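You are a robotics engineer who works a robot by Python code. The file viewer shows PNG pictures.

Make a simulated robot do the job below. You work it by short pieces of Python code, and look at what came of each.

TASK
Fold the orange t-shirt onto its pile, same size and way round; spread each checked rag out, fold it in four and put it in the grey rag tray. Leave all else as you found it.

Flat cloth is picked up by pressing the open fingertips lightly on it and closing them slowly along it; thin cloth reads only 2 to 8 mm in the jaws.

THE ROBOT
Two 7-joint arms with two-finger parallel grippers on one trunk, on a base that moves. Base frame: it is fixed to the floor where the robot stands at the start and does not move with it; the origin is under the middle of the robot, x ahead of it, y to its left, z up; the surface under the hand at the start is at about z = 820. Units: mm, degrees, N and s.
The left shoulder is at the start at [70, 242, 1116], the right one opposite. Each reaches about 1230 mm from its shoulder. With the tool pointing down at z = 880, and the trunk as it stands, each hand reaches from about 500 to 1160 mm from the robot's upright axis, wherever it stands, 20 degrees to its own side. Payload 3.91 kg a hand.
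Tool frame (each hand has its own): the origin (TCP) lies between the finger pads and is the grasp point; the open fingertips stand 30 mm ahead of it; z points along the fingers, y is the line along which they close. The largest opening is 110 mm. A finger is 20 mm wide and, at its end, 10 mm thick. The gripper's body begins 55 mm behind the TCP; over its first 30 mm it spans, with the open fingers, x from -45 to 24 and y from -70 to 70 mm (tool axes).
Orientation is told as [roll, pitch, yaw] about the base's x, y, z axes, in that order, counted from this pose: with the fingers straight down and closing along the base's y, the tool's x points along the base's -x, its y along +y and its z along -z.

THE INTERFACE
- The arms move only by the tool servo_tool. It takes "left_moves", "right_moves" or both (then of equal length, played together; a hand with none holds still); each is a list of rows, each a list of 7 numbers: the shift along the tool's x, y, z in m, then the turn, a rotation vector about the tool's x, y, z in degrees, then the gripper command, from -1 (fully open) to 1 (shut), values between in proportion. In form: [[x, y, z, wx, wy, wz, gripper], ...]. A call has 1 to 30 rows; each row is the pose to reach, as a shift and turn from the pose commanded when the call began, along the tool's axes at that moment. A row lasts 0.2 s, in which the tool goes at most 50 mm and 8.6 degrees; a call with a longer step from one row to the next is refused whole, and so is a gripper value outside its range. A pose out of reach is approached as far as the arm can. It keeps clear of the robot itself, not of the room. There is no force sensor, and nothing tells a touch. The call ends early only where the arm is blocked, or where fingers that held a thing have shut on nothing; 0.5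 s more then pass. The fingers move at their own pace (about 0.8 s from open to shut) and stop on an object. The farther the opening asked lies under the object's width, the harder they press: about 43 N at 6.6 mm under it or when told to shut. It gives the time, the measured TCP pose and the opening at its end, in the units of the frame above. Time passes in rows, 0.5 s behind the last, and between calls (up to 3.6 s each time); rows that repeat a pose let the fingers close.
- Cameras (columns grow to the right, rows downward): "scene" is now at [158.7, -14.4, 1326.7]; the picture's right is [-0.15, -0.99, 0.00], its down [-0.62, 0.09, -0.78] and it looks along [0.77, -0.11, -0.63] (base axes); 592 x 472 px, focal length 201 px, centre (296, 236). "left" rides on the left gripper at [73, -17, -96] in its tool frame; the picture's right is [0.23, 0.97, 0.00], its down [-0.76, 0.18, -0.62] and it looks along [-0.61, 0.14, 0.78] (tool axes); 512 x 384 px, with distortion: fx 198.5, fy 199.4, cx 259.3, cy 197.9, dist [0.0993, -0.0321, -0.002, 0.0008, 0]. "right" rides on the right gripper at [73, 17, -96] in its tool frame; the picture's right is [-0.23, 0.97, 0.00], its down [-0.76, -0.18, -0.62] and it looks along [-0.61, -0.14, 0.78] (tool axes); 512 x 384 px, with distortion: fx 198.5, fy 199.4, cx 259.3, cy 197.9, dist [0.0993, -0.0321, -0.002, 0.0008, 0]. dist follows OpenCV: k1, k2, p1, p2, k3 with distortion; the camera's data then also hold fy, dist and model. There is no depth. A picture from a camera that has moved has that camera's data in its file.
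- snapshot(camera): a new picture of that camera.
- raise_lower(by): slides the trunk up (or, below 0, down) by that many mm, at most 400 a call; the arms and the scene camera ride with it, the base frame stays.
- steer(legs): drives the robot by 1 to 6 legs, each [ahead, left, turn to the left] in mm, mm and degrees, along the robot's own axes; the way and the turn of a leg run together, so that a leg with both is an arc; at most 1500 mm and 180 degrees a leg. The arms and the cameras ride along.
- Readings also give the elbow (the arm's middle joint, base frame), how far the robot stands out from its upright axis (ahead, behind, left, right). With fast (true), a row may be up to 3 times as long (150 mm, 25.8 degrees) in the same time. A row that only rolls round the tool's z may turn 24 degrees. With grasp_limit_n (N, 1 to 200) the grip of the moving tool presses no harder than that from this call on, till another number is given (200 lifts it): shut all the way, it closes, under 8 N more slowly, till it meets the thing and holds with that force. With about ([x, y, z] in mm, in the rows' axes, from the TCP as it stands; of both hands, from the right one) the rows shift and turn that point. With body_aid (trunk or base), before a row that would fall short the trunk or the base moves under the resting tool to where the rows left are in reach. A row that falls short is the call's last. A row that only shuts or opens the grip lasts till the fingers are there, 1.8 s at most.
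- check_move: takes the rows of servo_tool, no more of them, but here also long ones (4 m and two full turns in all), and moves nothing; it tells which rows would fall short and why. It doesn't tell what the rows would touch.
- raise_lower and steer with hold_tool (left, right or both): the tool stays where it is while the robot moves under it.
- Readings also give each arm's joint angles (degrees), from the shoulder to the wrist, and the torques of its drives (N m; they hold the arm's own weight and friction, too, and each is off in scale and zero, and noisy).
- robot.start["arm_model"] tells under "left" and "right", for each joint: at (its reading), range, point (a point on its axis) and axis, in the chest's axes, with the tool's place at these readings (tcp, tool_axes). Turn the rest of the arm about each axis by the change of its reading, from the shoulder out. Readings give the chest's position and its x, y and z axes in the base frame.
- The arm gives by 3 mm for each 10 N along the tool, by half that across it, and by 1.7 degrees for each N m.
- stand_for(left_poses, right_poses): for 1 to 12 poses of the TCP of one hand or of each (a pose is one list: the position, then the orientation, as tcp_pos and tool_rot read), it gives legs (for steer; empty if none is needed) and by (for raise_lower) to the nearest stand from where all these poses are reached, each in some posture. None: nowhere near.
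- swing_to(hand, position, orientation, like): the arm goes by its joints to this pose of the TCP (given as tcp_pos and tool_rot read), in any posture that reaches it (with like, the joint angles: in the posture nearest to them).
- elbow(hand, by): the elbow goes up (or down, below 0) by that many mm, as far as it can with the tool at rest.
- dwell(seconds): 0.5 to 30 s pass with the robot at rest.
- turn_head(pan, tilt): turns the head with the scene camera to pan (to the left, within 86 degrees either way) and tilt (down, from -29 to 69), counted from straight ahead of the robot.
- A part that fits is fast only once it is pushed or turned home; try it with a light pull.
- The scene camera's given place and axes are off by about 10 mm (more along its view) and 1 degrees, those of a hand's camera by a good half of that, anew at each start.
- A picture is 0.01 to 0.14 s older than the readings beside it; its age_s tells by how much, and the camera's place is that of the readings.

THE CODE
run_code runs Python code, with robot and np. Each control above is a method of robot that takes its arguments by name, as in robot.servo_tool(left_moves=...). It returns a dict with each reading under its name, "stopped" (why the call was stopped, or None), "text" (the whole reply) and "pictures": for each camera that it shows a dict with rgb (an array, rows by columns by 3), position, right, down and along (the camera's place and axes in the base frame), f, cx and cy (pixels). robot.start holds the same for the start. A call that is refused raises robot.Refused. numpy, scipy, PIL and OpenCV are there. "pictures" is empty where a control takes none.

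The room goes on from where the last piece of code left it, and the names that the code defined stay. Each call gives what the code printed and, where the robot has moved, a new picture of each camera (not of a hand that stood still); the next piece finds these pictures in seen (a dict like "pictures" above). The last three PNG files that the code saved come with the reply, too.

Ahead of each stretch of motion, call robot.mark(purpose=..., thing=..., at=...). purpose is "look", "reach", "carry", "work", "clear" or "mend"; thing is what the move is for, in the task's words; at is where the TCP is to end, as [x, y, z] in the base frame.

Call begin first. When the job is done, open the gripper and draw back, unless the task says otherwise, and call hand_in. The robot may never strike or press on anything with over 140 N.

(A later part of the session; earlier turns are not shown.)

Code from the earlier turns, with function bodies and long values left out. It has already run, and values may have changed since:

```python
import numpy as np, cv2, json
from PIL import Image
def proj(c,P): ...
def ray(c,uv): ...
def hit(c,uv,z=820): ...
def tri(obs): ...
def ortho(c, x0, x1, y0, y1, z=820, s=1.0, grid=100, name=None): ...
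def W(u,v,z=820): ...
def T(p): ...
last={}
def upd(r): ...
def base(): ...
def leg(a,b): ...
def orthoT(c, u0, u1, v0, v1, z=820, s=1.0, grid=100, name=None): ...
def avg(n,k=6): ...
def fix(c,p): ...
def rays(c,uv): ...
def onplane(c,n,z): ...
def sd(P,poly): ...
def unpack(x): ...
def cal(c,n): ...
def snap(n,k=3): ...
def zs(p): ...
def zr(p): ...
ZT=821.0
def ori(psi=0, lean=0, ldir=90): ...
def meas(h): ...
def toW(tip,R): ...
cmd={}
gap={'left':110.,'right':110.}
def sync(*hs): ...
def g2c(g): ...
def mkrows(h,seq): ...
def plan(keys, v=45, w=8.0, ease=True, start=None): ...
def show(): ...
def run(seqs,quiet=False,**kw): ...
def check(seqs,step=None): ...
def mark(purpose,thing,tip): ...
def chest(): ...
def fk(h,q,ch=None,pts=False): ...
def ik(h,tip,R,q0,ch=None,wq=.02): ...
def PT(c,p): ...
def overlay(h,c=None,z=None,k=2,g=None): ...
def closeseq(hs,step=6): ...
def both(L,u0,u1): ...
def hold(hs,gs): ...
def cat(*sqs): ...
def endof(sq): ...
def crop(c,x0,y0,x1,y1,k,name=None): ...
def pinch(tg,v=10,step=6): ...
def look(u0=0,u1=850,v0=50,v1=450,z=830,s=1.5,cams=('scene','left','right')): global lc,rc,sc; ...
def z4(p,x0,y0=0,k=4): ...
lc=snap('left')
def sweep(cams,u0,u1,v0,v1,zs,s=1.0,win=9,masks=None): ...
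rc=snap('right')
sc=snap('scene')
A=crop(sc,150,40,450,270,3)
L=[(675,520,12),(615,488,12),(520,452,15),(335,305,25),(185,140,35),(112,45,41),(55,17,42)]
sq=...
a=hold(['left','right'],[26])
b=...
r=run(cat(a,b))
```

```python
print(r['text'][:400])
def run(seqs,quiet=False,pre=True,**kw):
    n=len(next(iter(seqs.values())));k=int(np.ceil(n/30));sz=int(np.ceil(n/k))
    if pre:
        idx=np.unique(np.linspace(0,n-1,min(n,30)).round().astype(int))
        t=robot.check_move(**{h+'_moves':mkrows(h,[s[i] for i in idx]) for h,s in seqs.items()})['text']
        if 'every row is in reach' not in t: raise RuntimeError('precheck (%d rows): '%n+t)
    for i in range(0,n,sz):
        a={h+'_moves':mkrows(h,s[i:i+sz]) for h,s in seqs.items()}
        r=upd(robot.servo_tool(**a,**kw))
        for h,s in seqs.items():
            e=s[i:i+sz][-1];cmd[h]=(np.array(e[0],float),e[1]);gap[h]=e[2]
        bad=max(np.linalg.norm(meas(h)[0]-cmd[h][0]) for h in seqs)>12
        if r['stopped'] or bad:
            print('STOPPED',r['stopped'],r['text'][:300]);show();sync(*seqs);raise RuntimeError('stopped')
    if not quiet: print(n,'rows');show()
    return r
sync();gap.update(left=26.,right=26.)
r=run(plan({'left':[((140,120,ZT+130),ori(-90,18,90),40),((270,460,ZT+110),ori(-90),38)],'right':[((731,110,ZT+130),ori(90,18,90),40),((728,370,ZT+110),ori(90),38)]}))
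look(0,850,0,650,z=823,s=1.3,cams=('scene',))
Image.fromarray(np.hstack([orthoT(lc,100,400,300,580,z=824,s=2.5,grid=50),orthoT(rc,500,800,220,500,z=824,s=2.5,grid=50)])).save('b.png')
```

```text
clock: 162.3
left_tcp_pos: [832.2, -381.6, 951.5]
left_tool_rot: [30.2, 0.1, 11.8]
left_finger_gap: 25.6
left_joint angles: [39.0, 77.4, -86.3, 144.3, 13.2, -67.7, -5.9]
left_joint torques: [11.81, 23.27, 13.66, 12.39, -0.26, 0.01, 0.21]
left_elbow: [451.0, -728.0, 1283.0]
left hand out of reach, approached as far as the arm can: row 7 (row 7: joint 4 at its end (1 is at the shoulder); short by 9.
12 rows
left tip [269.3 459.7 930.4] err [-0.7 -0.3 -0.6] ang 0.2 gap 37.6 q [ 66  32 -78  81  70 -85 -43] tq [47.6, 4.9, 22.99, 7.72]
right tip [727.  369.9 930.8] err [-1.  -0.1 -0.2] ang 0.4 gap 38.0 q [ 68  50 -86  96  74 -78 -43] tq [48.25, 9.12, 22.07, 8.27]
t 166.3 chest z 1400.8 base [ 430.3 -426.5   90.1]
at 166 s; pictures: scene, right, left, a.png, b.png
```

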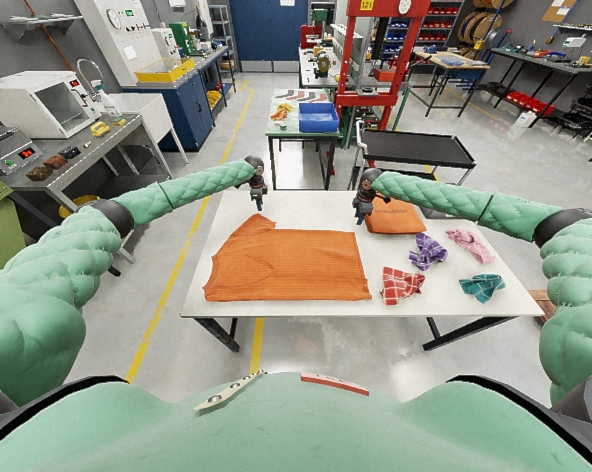

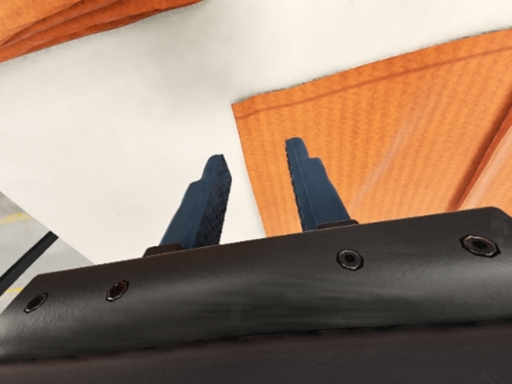

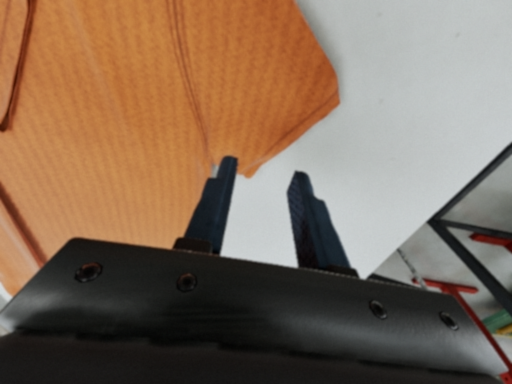

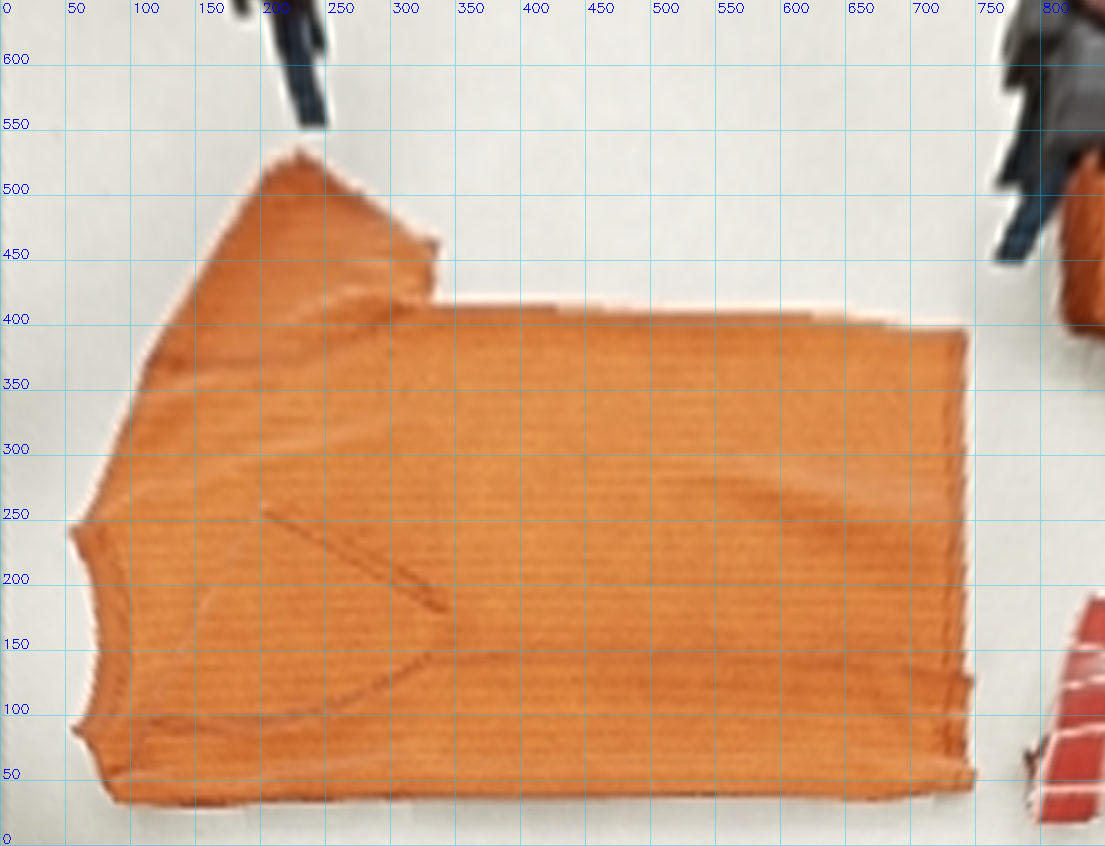

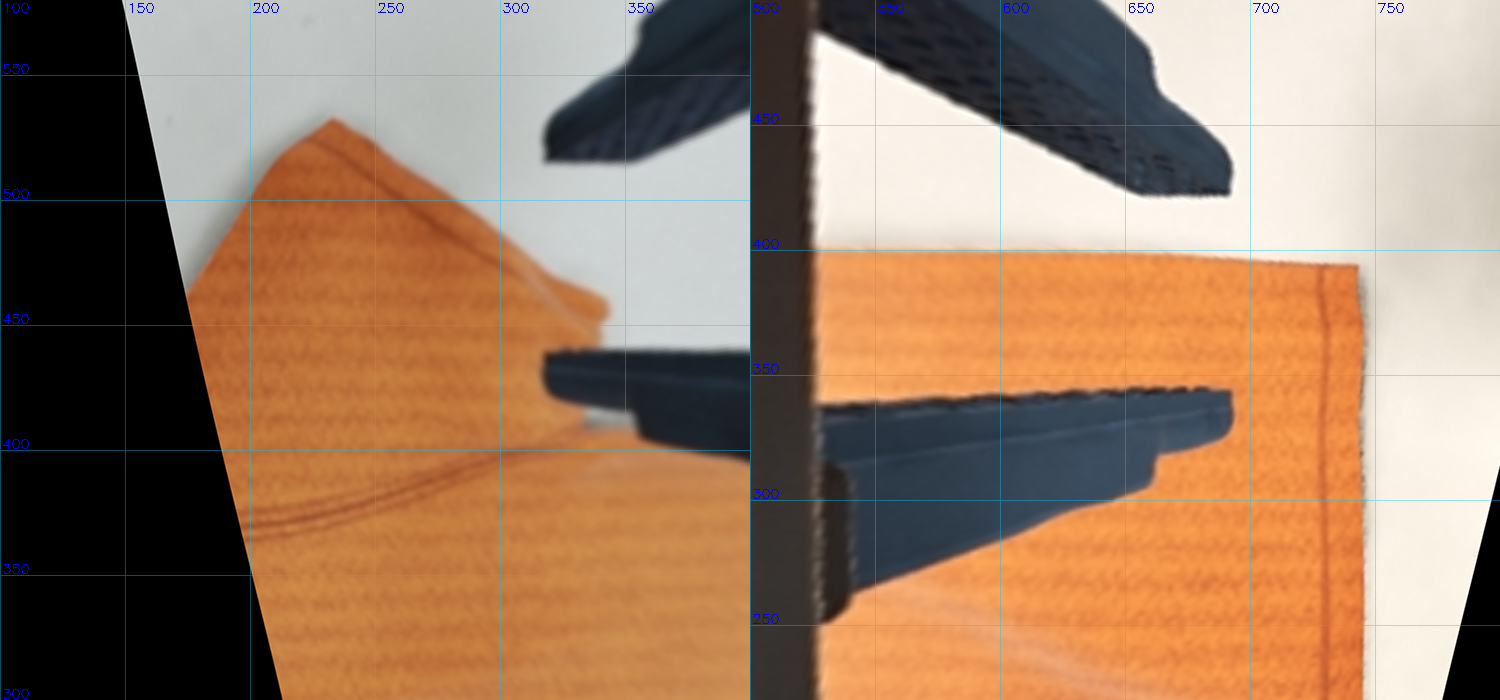

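```python
def pinchseq(tg,shift=None,v=12,step=6,pre=None,start=None):
    # tg: {hand:(tip,R,gap)} ; pre: height of the point above from which it comes straight down
    keys={h:([(np.array(t[0])+[0,0,pre],t[1],t[2])] if pre else [])+[t] for h,t in tg.items()}
    a=plan(keys,v=[40,v] if pre else v,start=start)
    n=int(np.ceil((max(a[h][-1][2] for h in tg)-6)/step));b={}
    for h in tg:
        p,R,g0=a[h][-1];s=np.array((shift or {}).get(h,(0,0,0)),float)
        gs=[g0]+list(np.linspace(g0,6,n+1)[1:])+[0]
        b[h]=[(p+s*min(1,(g0-g)/(g0-6)),R,g) for g in gs]
    return cat(a,b)
r=run(pinchseq({'left':((262,491,ZT-1),None,36),'right':((727,375,ZT-.5),None,30)},shift={'left':(0,-14,0),'right':(0,-11,0)},pre=25,step=5))
```

```text
14 rows
left tip [262.5 477.1 821.8] err [0.5 0.1 1.8] ang 0.3 gap 2.4 q [ 61  28 -80  70  67 -78 -48] tq [44.32, 5.22, 17.67, 6.63]
right tip [726.6 363.7 822.2] err [-0.4 -0.3  1.7] ang 0.2 gap 2.4 q [ 62  46 -88  89  70 -72 -44] tq [45.51, 10.42, 19.01, 7.9]
t 170.0 chest z 1401.0 base [ 430.3 -426.6   90.1]
at 170 s; pictures: scene, right, left
```

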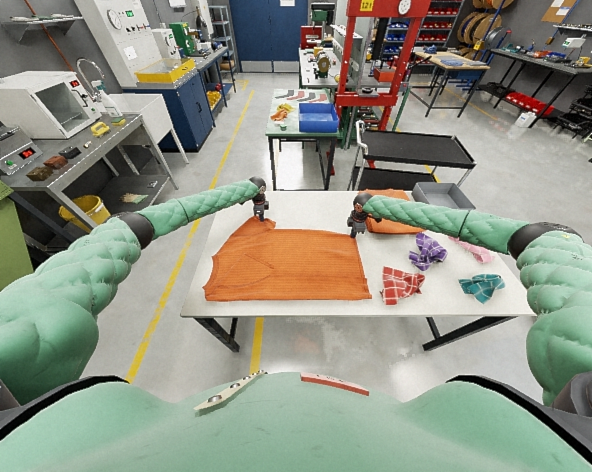

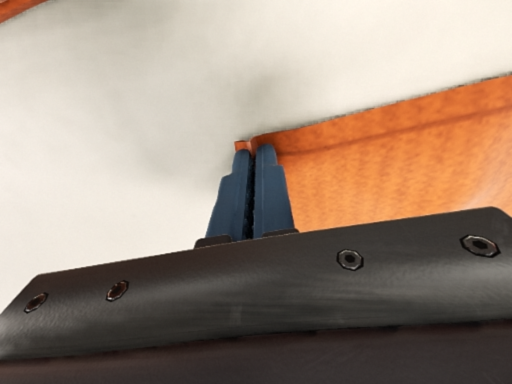

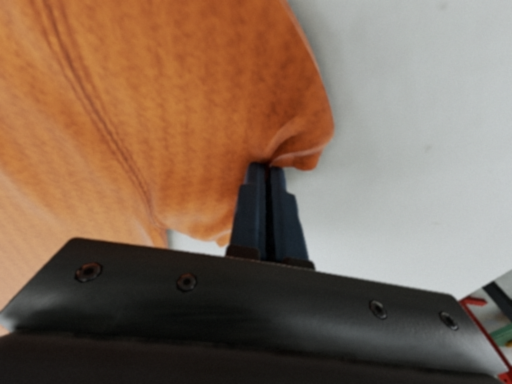

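```python
mark("work","orange t-shirt",(258,145,ZT+25))
L=[(257,460,70,0),(250,402,138,5),(247,305,168,15),(247,240,152,24)];Rr=[(728,362,24,0),(729,343,50,5),(730,306,64,15),(730,284,58,24)]
r=run(plan({'left':[((u,v,ZT+z),ori(-90,a,90)) for u,v,z,a in L],'right':[((u,v,ZT+z),ori(90,a,90)) for u,v,z,a in Rr]},v=22))
look(0,850,0,550,z=826,s=1.3,cams=('scene',));crop(sc,190,190,400,320,6,'b.png');
```

```text
17 rows
left tip [246.  239.6 973.5] err [-1.  -0.4  0.5] ang 0.3 gap 2.4 q [ 58  52 -81 125  42 -81 -16] tq [32.0, 11.17, 20.7, 8.83]
right tip [729.5 283.3 879.1] err [-0.5 -0.7  0.1] ang 0.3 gap 2.4 q [ 58  59 -88 114  41 -62 -23] tq [36.5, 14.11, 19.8, 10.31]
t 174.5 chest z 1400.9 base [ 430.3 -426.6   90.1]
at 175 s; pictures: scene, right, left, a.png, b.png
```

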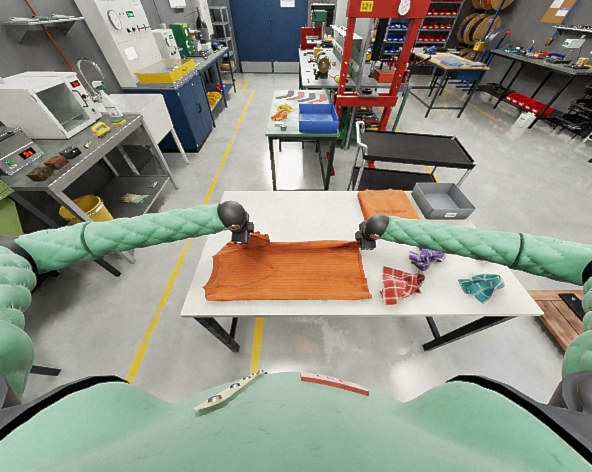

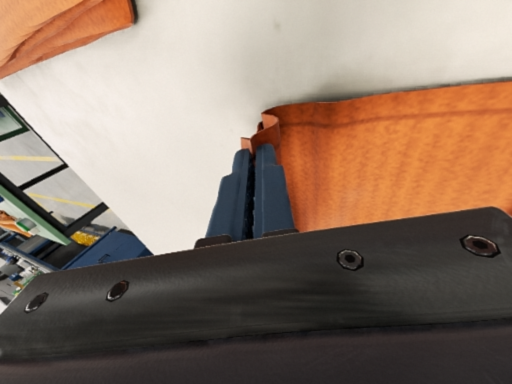

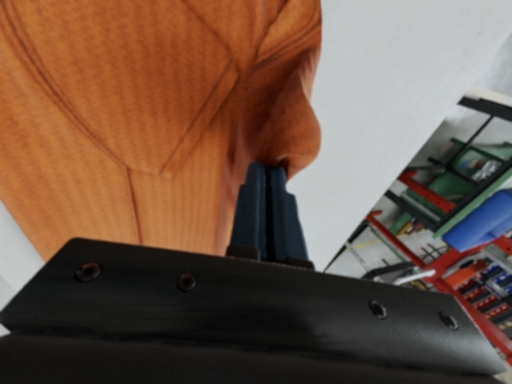

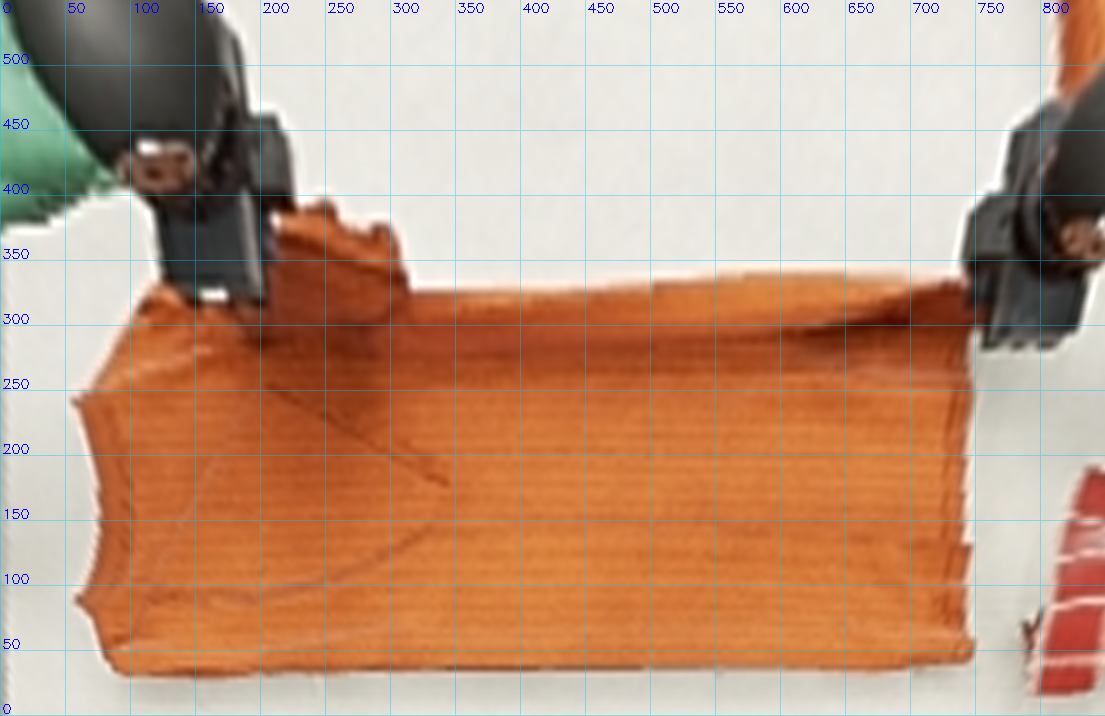

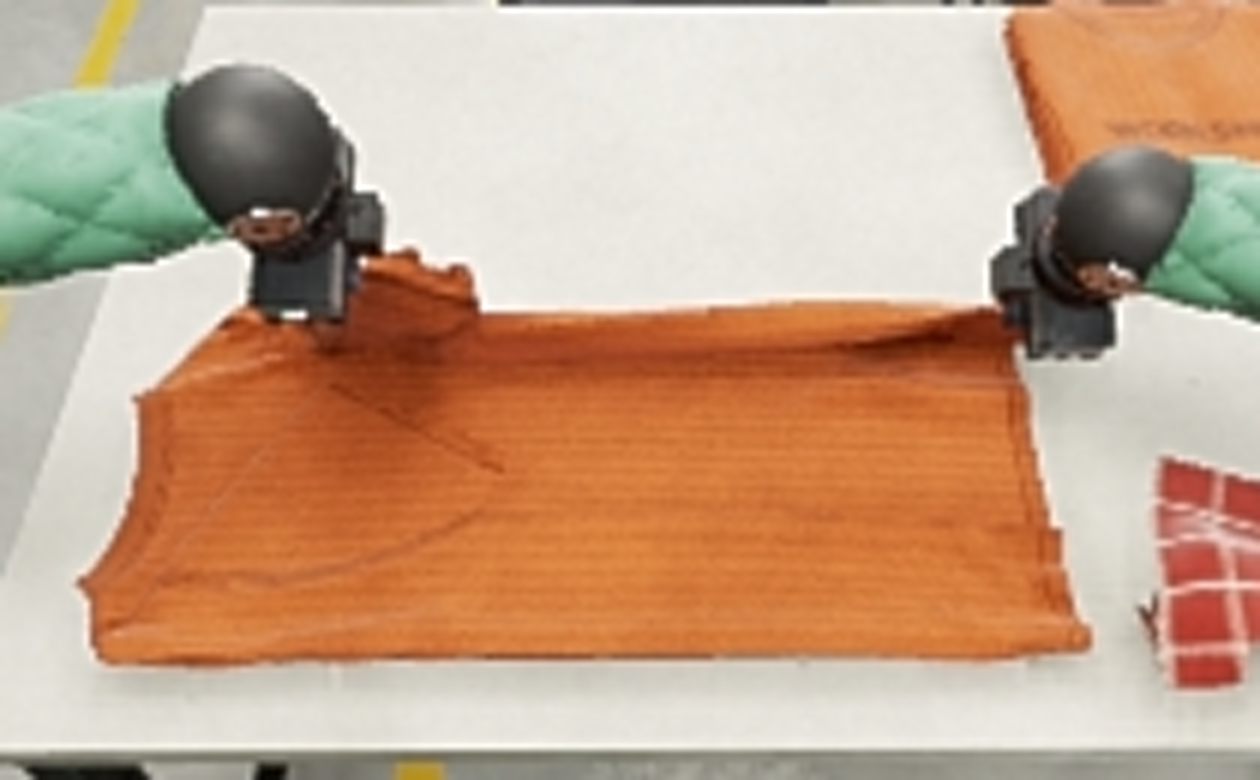

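```python
L=[(249,205,105,33),(253,168,34,40)];Rr=[(730,274,42,33),(729,264,21,40)]
r=run(plan({'left':[((u,v,ZT+z),ori(-90,a,90)) for u,v,z,a in L],'right':[((u,v,ZT+z),ori(90,a,90)) for u,v,z,a in Rr]},v=20))
look(0,850,0,550,z=833,s=1.3,cams=('scene',));crop(sc,190,190,400,320,6,'b.png');
```

```text
9 rows
left tip [252.5 167.5 855.2] err [-0.5 -0.5  0.2] ang 0.2 gap 2.4 q [ 44  52 -88 127   5 -74  -2] tq [25.0, 14.75, 17.2, 12.96]
right tip [728.9 263.1 842.2] err [-0.1 -0.9  0.2] ang 0.4 gap 2.4 q [ 50  60 -89 117  12 -57  -7] tq [32.99, 17.4, 18.28, 12.53]
t 177.3 chest z 1400.5 base [ 430.3 -426.6   90.1]
at 180 s; pictures: scene, right, left, a.png, b.png
```

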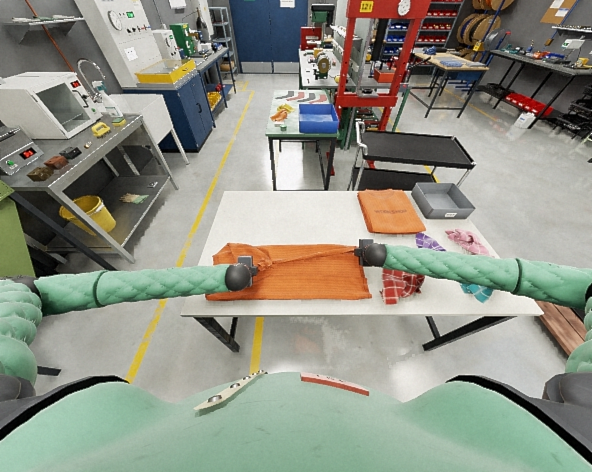

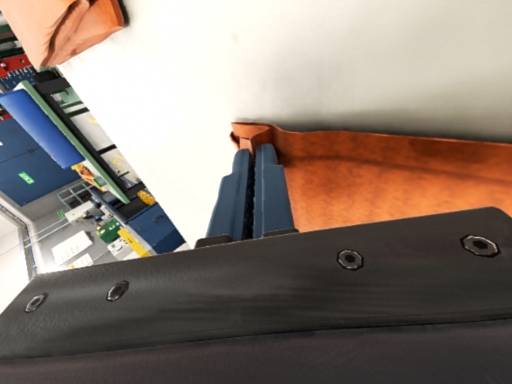

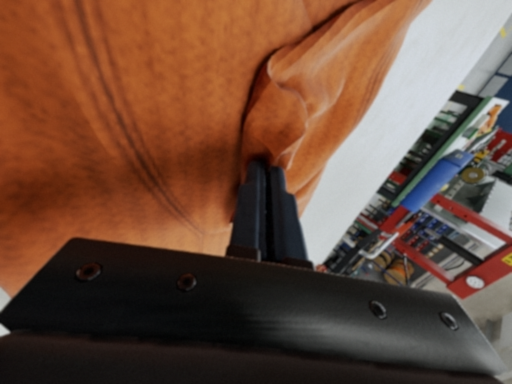

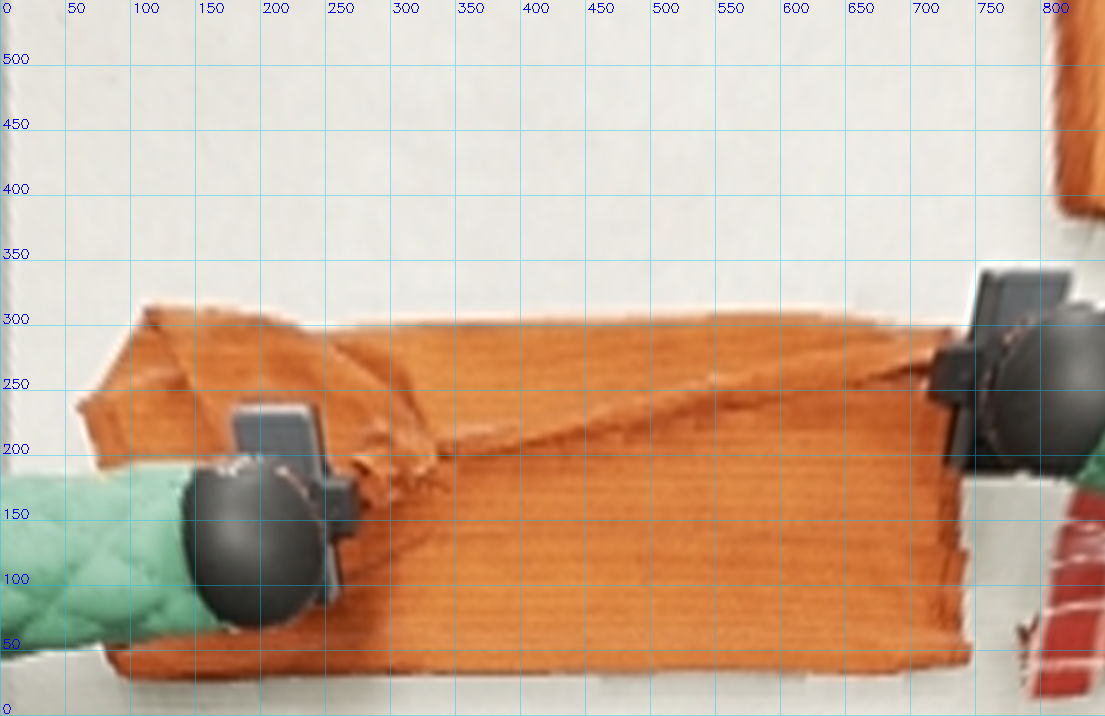

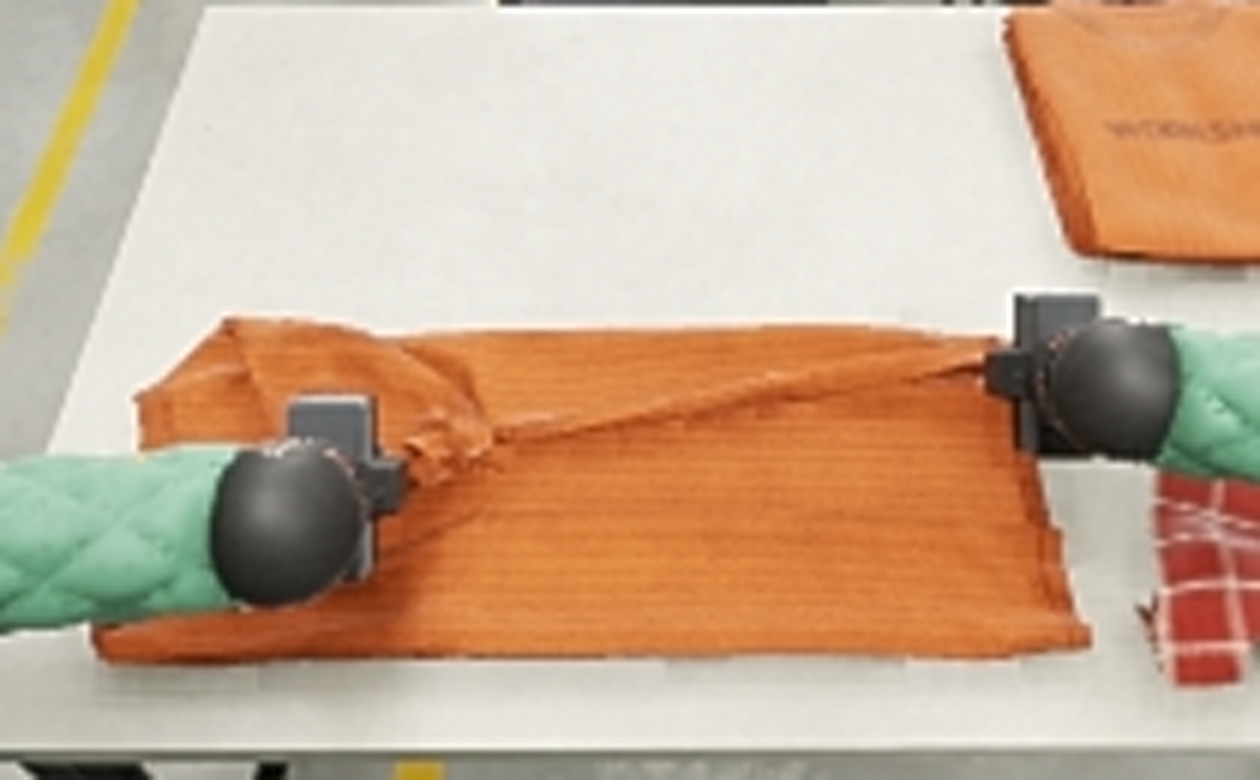

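```python
a=plan({'left':[((262,156,ZT+28),)],'right':[((729,248,ZT+19),)]},v=8)
e=endof(a);b={h:[(e[h][0],e[h][1],24)] for h in e}
c=plan({'left':[((262,126,ZT+46),),((245,130,ZT+115),ori(-80,22,90),42),((120,310,ZT+190),ori(0))],'right':[((729,216,ZT+37),),((710,195,ZT+115),ori(80,22,90),42),((440,130,ZT+200),ori(20))]},v=[15,35,45],start=endof(b))
mark("clear","orange t-shirt",(120,310,ZT+190))
r=run(cat(a,b,c))
look(v0=0,v1=400,s=1.3);crop(sc,190,190,400,320,6,'b.png');
```

```text
22 rows
left tip [ 118.9  311.  1009.4] err [-1.1  1.  -1.6] ang 0.2 gap 42.4 q [ 52  53 -59 107  69 -95  47] tq [35.3, 15.34, 22.6, 8.53]
right tip [ 439.4  129.9 1021. ] err [-0.6 -0.1  0. ] ang 0.3 gap 41.6 q [  60   32  -77  125   66 -101   67] tq [42.94, 3.75, 19.31, 11.05]
t 186.5 chest z 1400.8 base [ 430.2 -426.5   90.1]
at 187 s; pictures: scene, right, left, a.png, b.png
```

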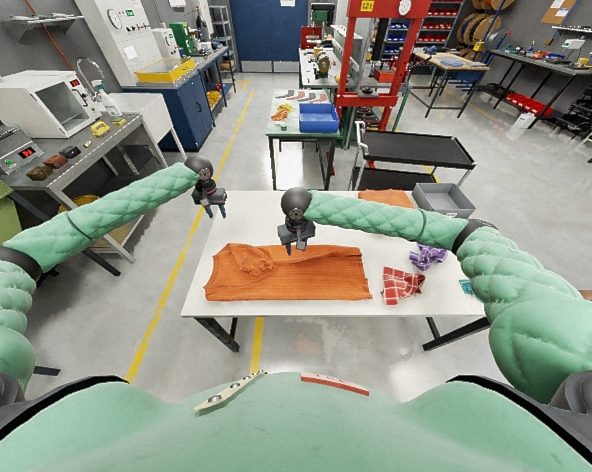

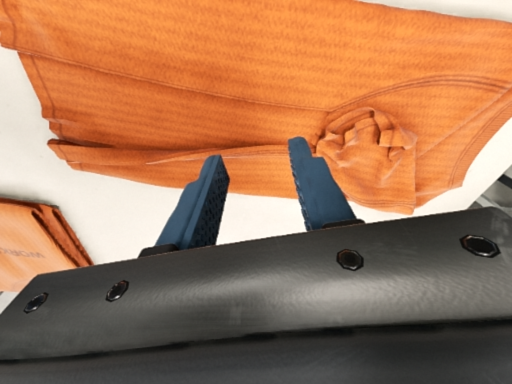

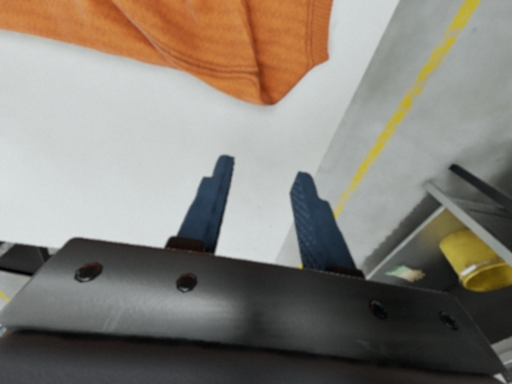

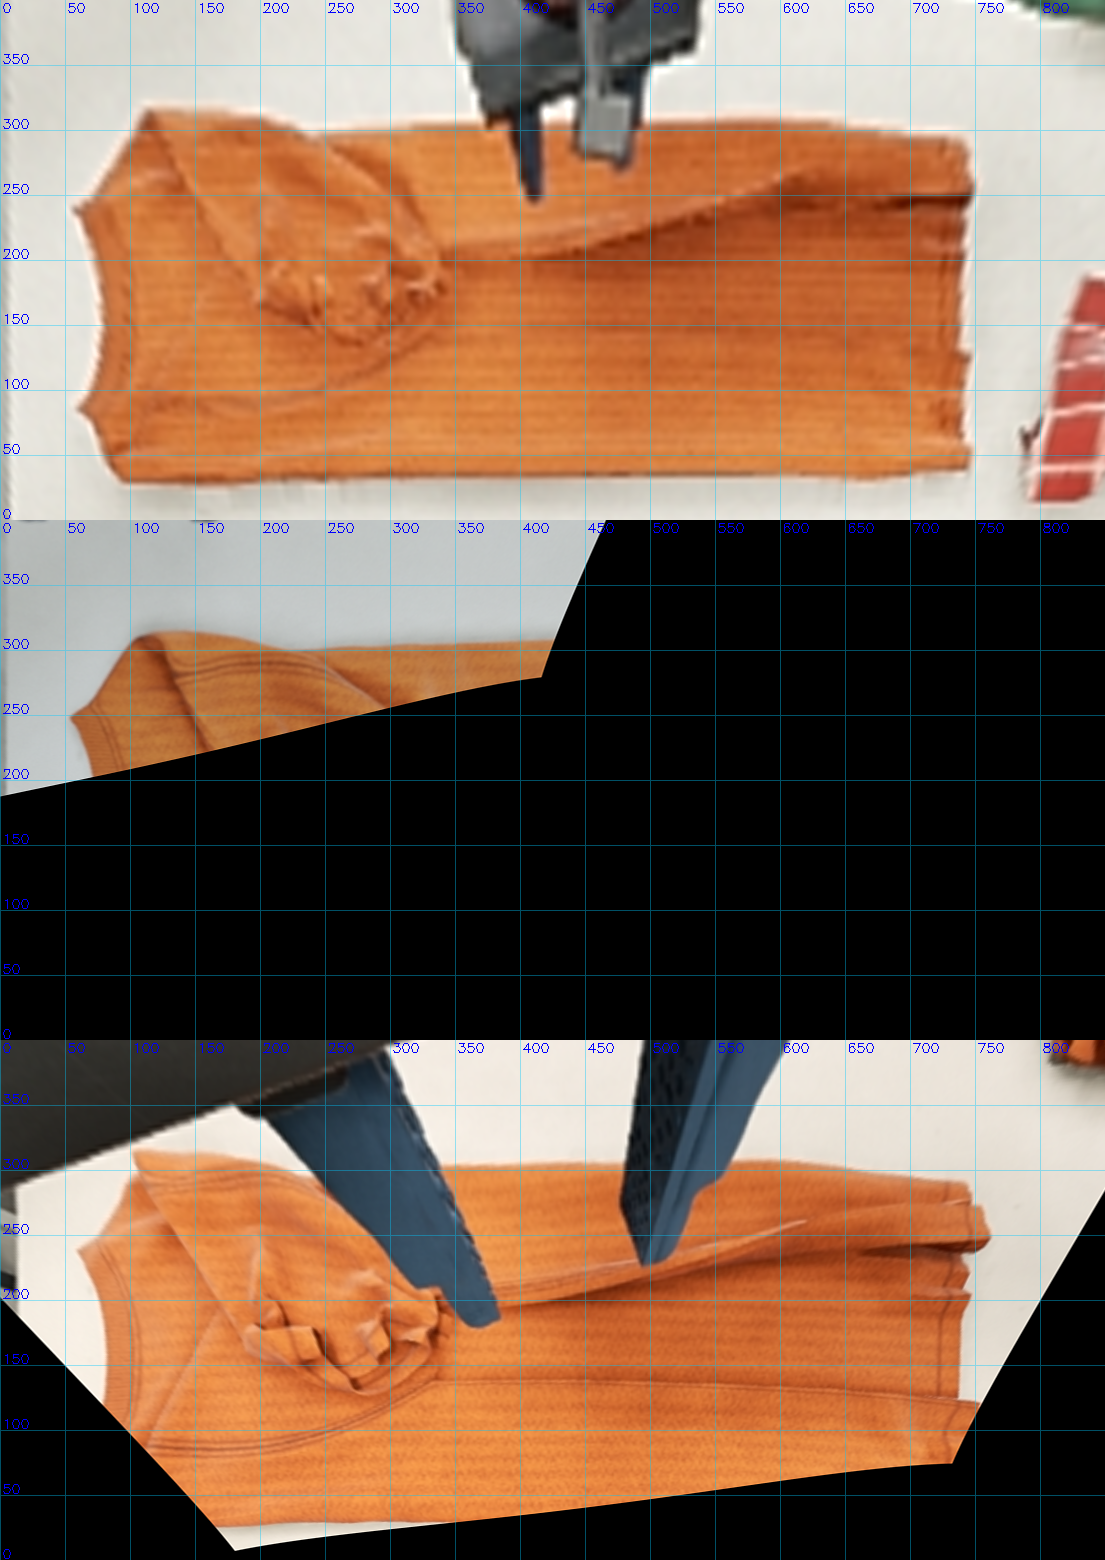

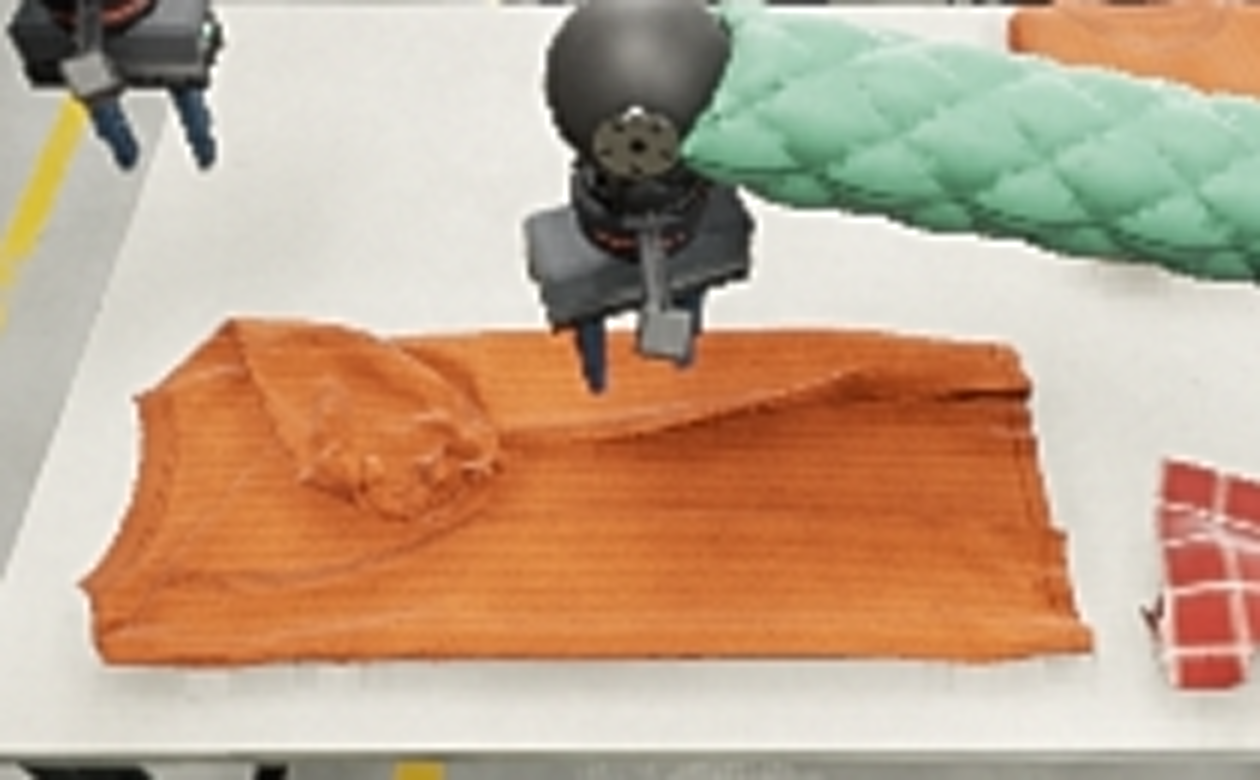

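```python
mark("reach","orange t-shirt",(116,296,ZT))
sq=plan({'left':[((116,300,ZT+110),ori(0),42),((116,295,ZT+35),)],'right':[((130,60,ZT+110),ori(0),38),((99,50,ZT+35),)]},v=[45,30])
# dry check of the fold
st=endof(sq)
def arc(u0,v,uf,ue,th):
    r=(ue-u0)/2;c=(ue+u0)/2
    return (c-r*np.cos(np.radians(th)),v,ZT+15+ (r*.88)*np.sin(np.radians(th)))
tst=plan({'left':[(arc(135,295,0,700,t),ori(0,t/180*42,180)) for t in (30,60,90,120,150,180)],'right':[(arc(117,50,0,715,t),ori(0,t/180*42,180)) for t in (30,60,90,120,150,180)]},start=st)
check(cat(sq,tst))
r=run(sq)
lc=snap('left');rc=snap('right')
Image.fromarray(overlay('left',lc,k=3)[:850]).save('b.png');Image.fromarray(overlay('right',rc,k=3)[:850]).save('c.png')
```

```text
33 rows: left hand would fall short: row 29, 30 (row 29: the arm would meet the robot's body; short by 11.0 mm and 1.0 degrees; the last pose is in reach with the trunk moved by -200.0 mm; with body_aid the robot looks for a place from which the rows are in reach)
12 rows
left tip [115.9 295.5 855.6] err [-0.1  0.5 -0.4] ang 0.2 gap 42.4 q [ 44  51 -64 101  61 -84  45] tq [33.34, 16.75, 21.61, 10.06]
right tip [ 98.8  49.1 856.2] err [-0.2 -0.9  0.2] ang 0.1 gap 37.6 q [ 52  -3 -91  94  52 -94  97] tq [40.14, -11.46, 18.35, 14.51]
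t 190.1 chest z 1400.3 base [ 430.3 -426.6   90.1]
at 190 s; pictures: scene, right, left, b.png, c.png
```

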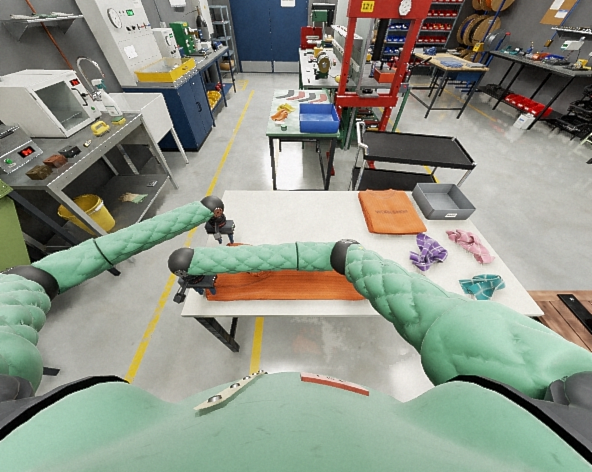

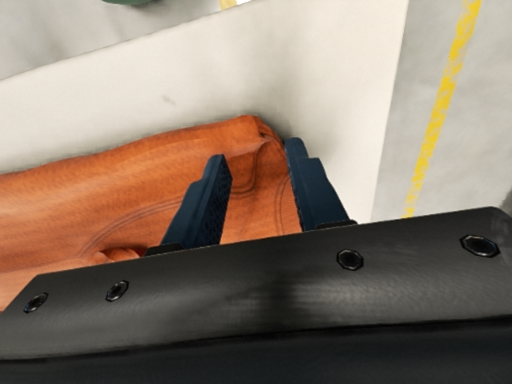

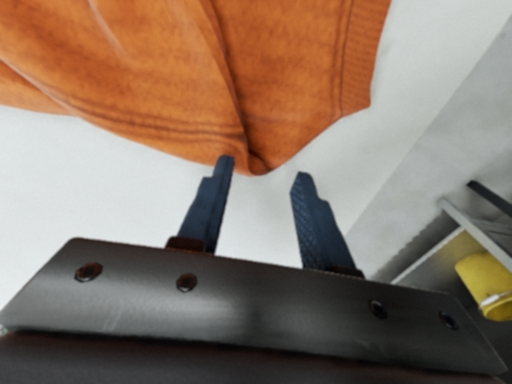

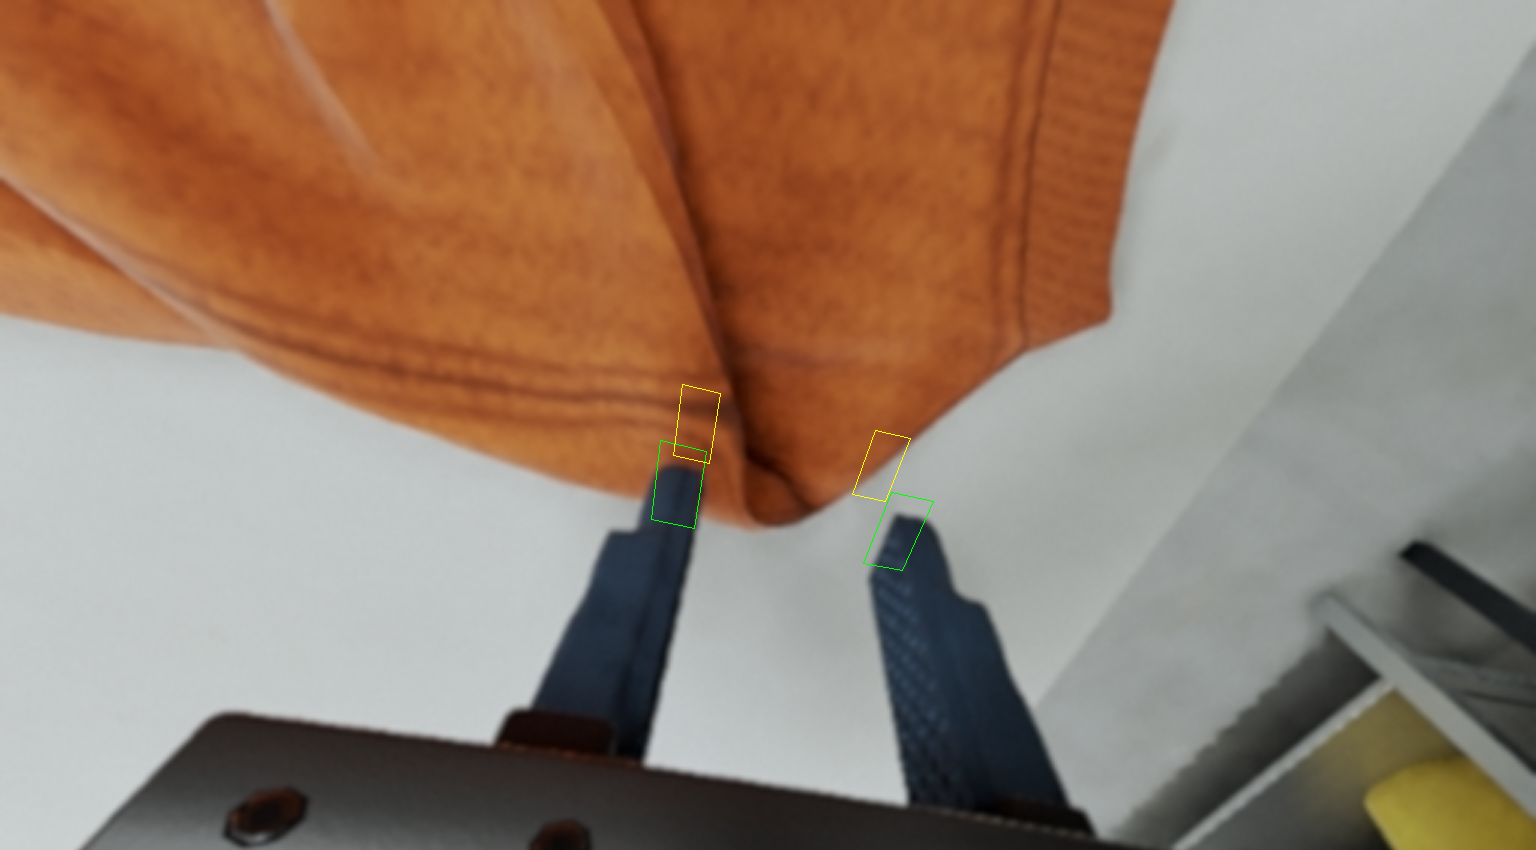

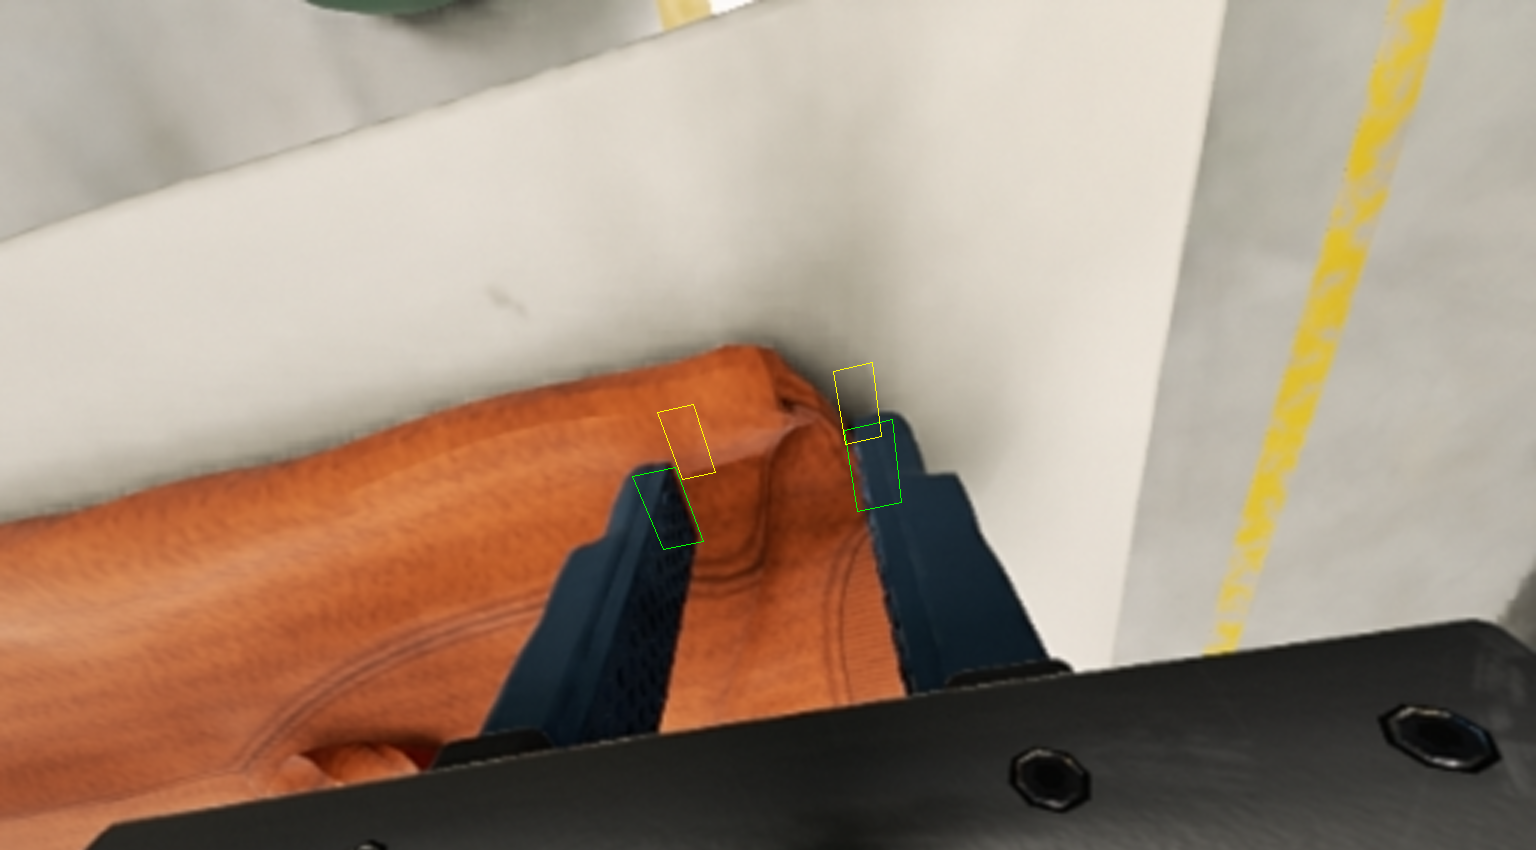

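```python
r=run(pinchseq({'left':((120,293,ZT-1),None,42),'right':((101,51,ZT-.5),None,38)},shift={'left':(16,0,0),'right':(14,0,0)},step=6))
assert last['left_finger_gap']>1.5 and last['right_finger_gap']>1.5
mark("work","orange t-shirt",(690,293,ZT+25))
L=[(145,50,0),(195,160,6),(290,240,14)]
r=run(plan({'left':[((u,294,ZT+z),ori(0,a,180)) for u,z,a in L],'right':[((u-d,50,ZT+z+e),ori(0,a,180)) for (u,z,a),d,e in zip(L,(20,17,10),(3,12,18))]},v=[18,30,30]))
sc=snap('scene');crop(sc,150,160,400,320,5,'b.png');
```

```text
13 rows
left tip [135.5 293.6 824.5] err [-0.5  0.6  4.5] ang 0.2 gap 6.0 q [ 43  48 -65  99  58 -83  46] tq [26.86, 13.76, 14.79, 8.56]
right tip [113.7  51.4 823.9] err [-1.3  0.4  3.4] ang 0.2 gap 6.0 q [ 51  -2 -92  94  50 -91  96] tq [37.12, -7.73, 14.95, 11.92]
t 197.6 chest z 1399.8 base [ 430.3 -426.6   90.1]
STOPPED stopped in row 4 (left hand): the held thing left the tool; the commanded pose is now the measured one clock: 198.7
left_tcp_pos: [805.7, -92.6, 899.8]
left_tool_rot: [0.0, 0.1, 101.9]
left_finger_gap: 0.0
left_joint angles: [44.8, 48.7, -63.3, 102.6, 60.1, -86.8, 47.9]
left_joint torques: [33.81, 15.59, 21.06, 9.76, 0.29, 0.07, 0.16]
left_elbow: [546.0, -522.0, 1143.0]
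right_tcp_pos: [835.4, -336.5,
left tip [144.9 293.9 869.8] err [-145.1   -0.1 -191.2] ang 14.0 gap 0.0 q [ 45  49 -63 103  60 -87  48] tq [33.81, 15.59, 21.06, 9.76]
right tip [124.   49.2 873.1] err [-156.    -0.8 -205.9] ang 13.9 gap 3.6 q [ 53  -1 -90  98  53 -95  98] tq [40.96, -10.17, 18.82, 14.03]
t 198.7 chest z 1400.8 base [ 430.3 -426.6   90.1]
Traceback (most recent call last):
  File "code50", line 6, in <module>
    r=run(plan({'left':[((u,294,ZT+z),ori(0,a,180)) for u,z,a in L],'right':[((u-d,50,ZT+z+e),ori(0,a,180)) for (u,z,a),d,e in zip(L,(20,17,10),(3,12,18))]},v=[18,30,30]))
  File "code44", line 16, in run
    print('STOPPED',r['stopped'],r['text'][:300]);show();sync(*seqs);raise RuntimeError('stopped')
                                                                     ^^^^^^^^^^^^^^^^^^^^^^^^^^^^^
RuntimeError: stopped
at 199 s; pictures: scene, right, left
```

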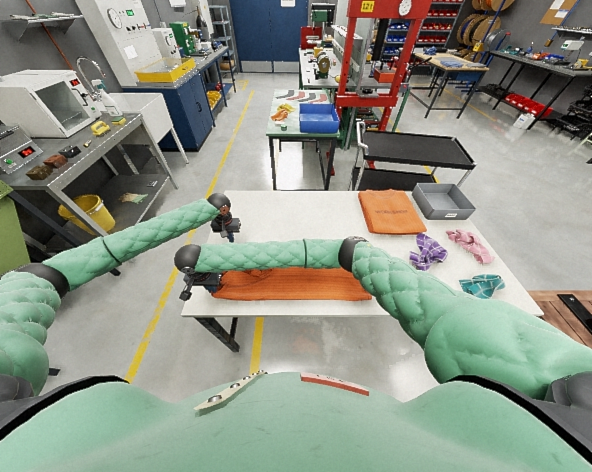

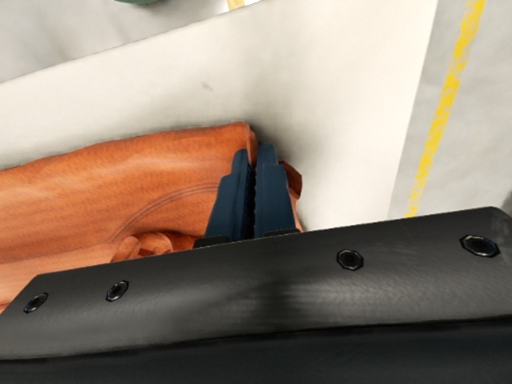

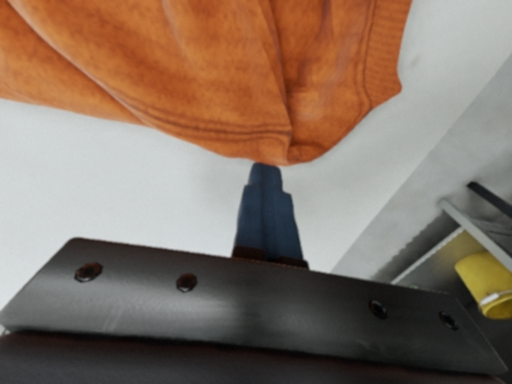

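```python
gap.update(left=0.,right=0.)
lc=snap('left');rc=snap('right');sc=snap('scene')
Image.fromarray(overlay('left',lc,k=3)[:850]).save('b.png');crop(rc,100,60,400,260,4,'c.png');crop(sc,170,190,300,320,8,'a.png');
```

```text
at 199 s; pictures: b.png, c.png, a.png
```

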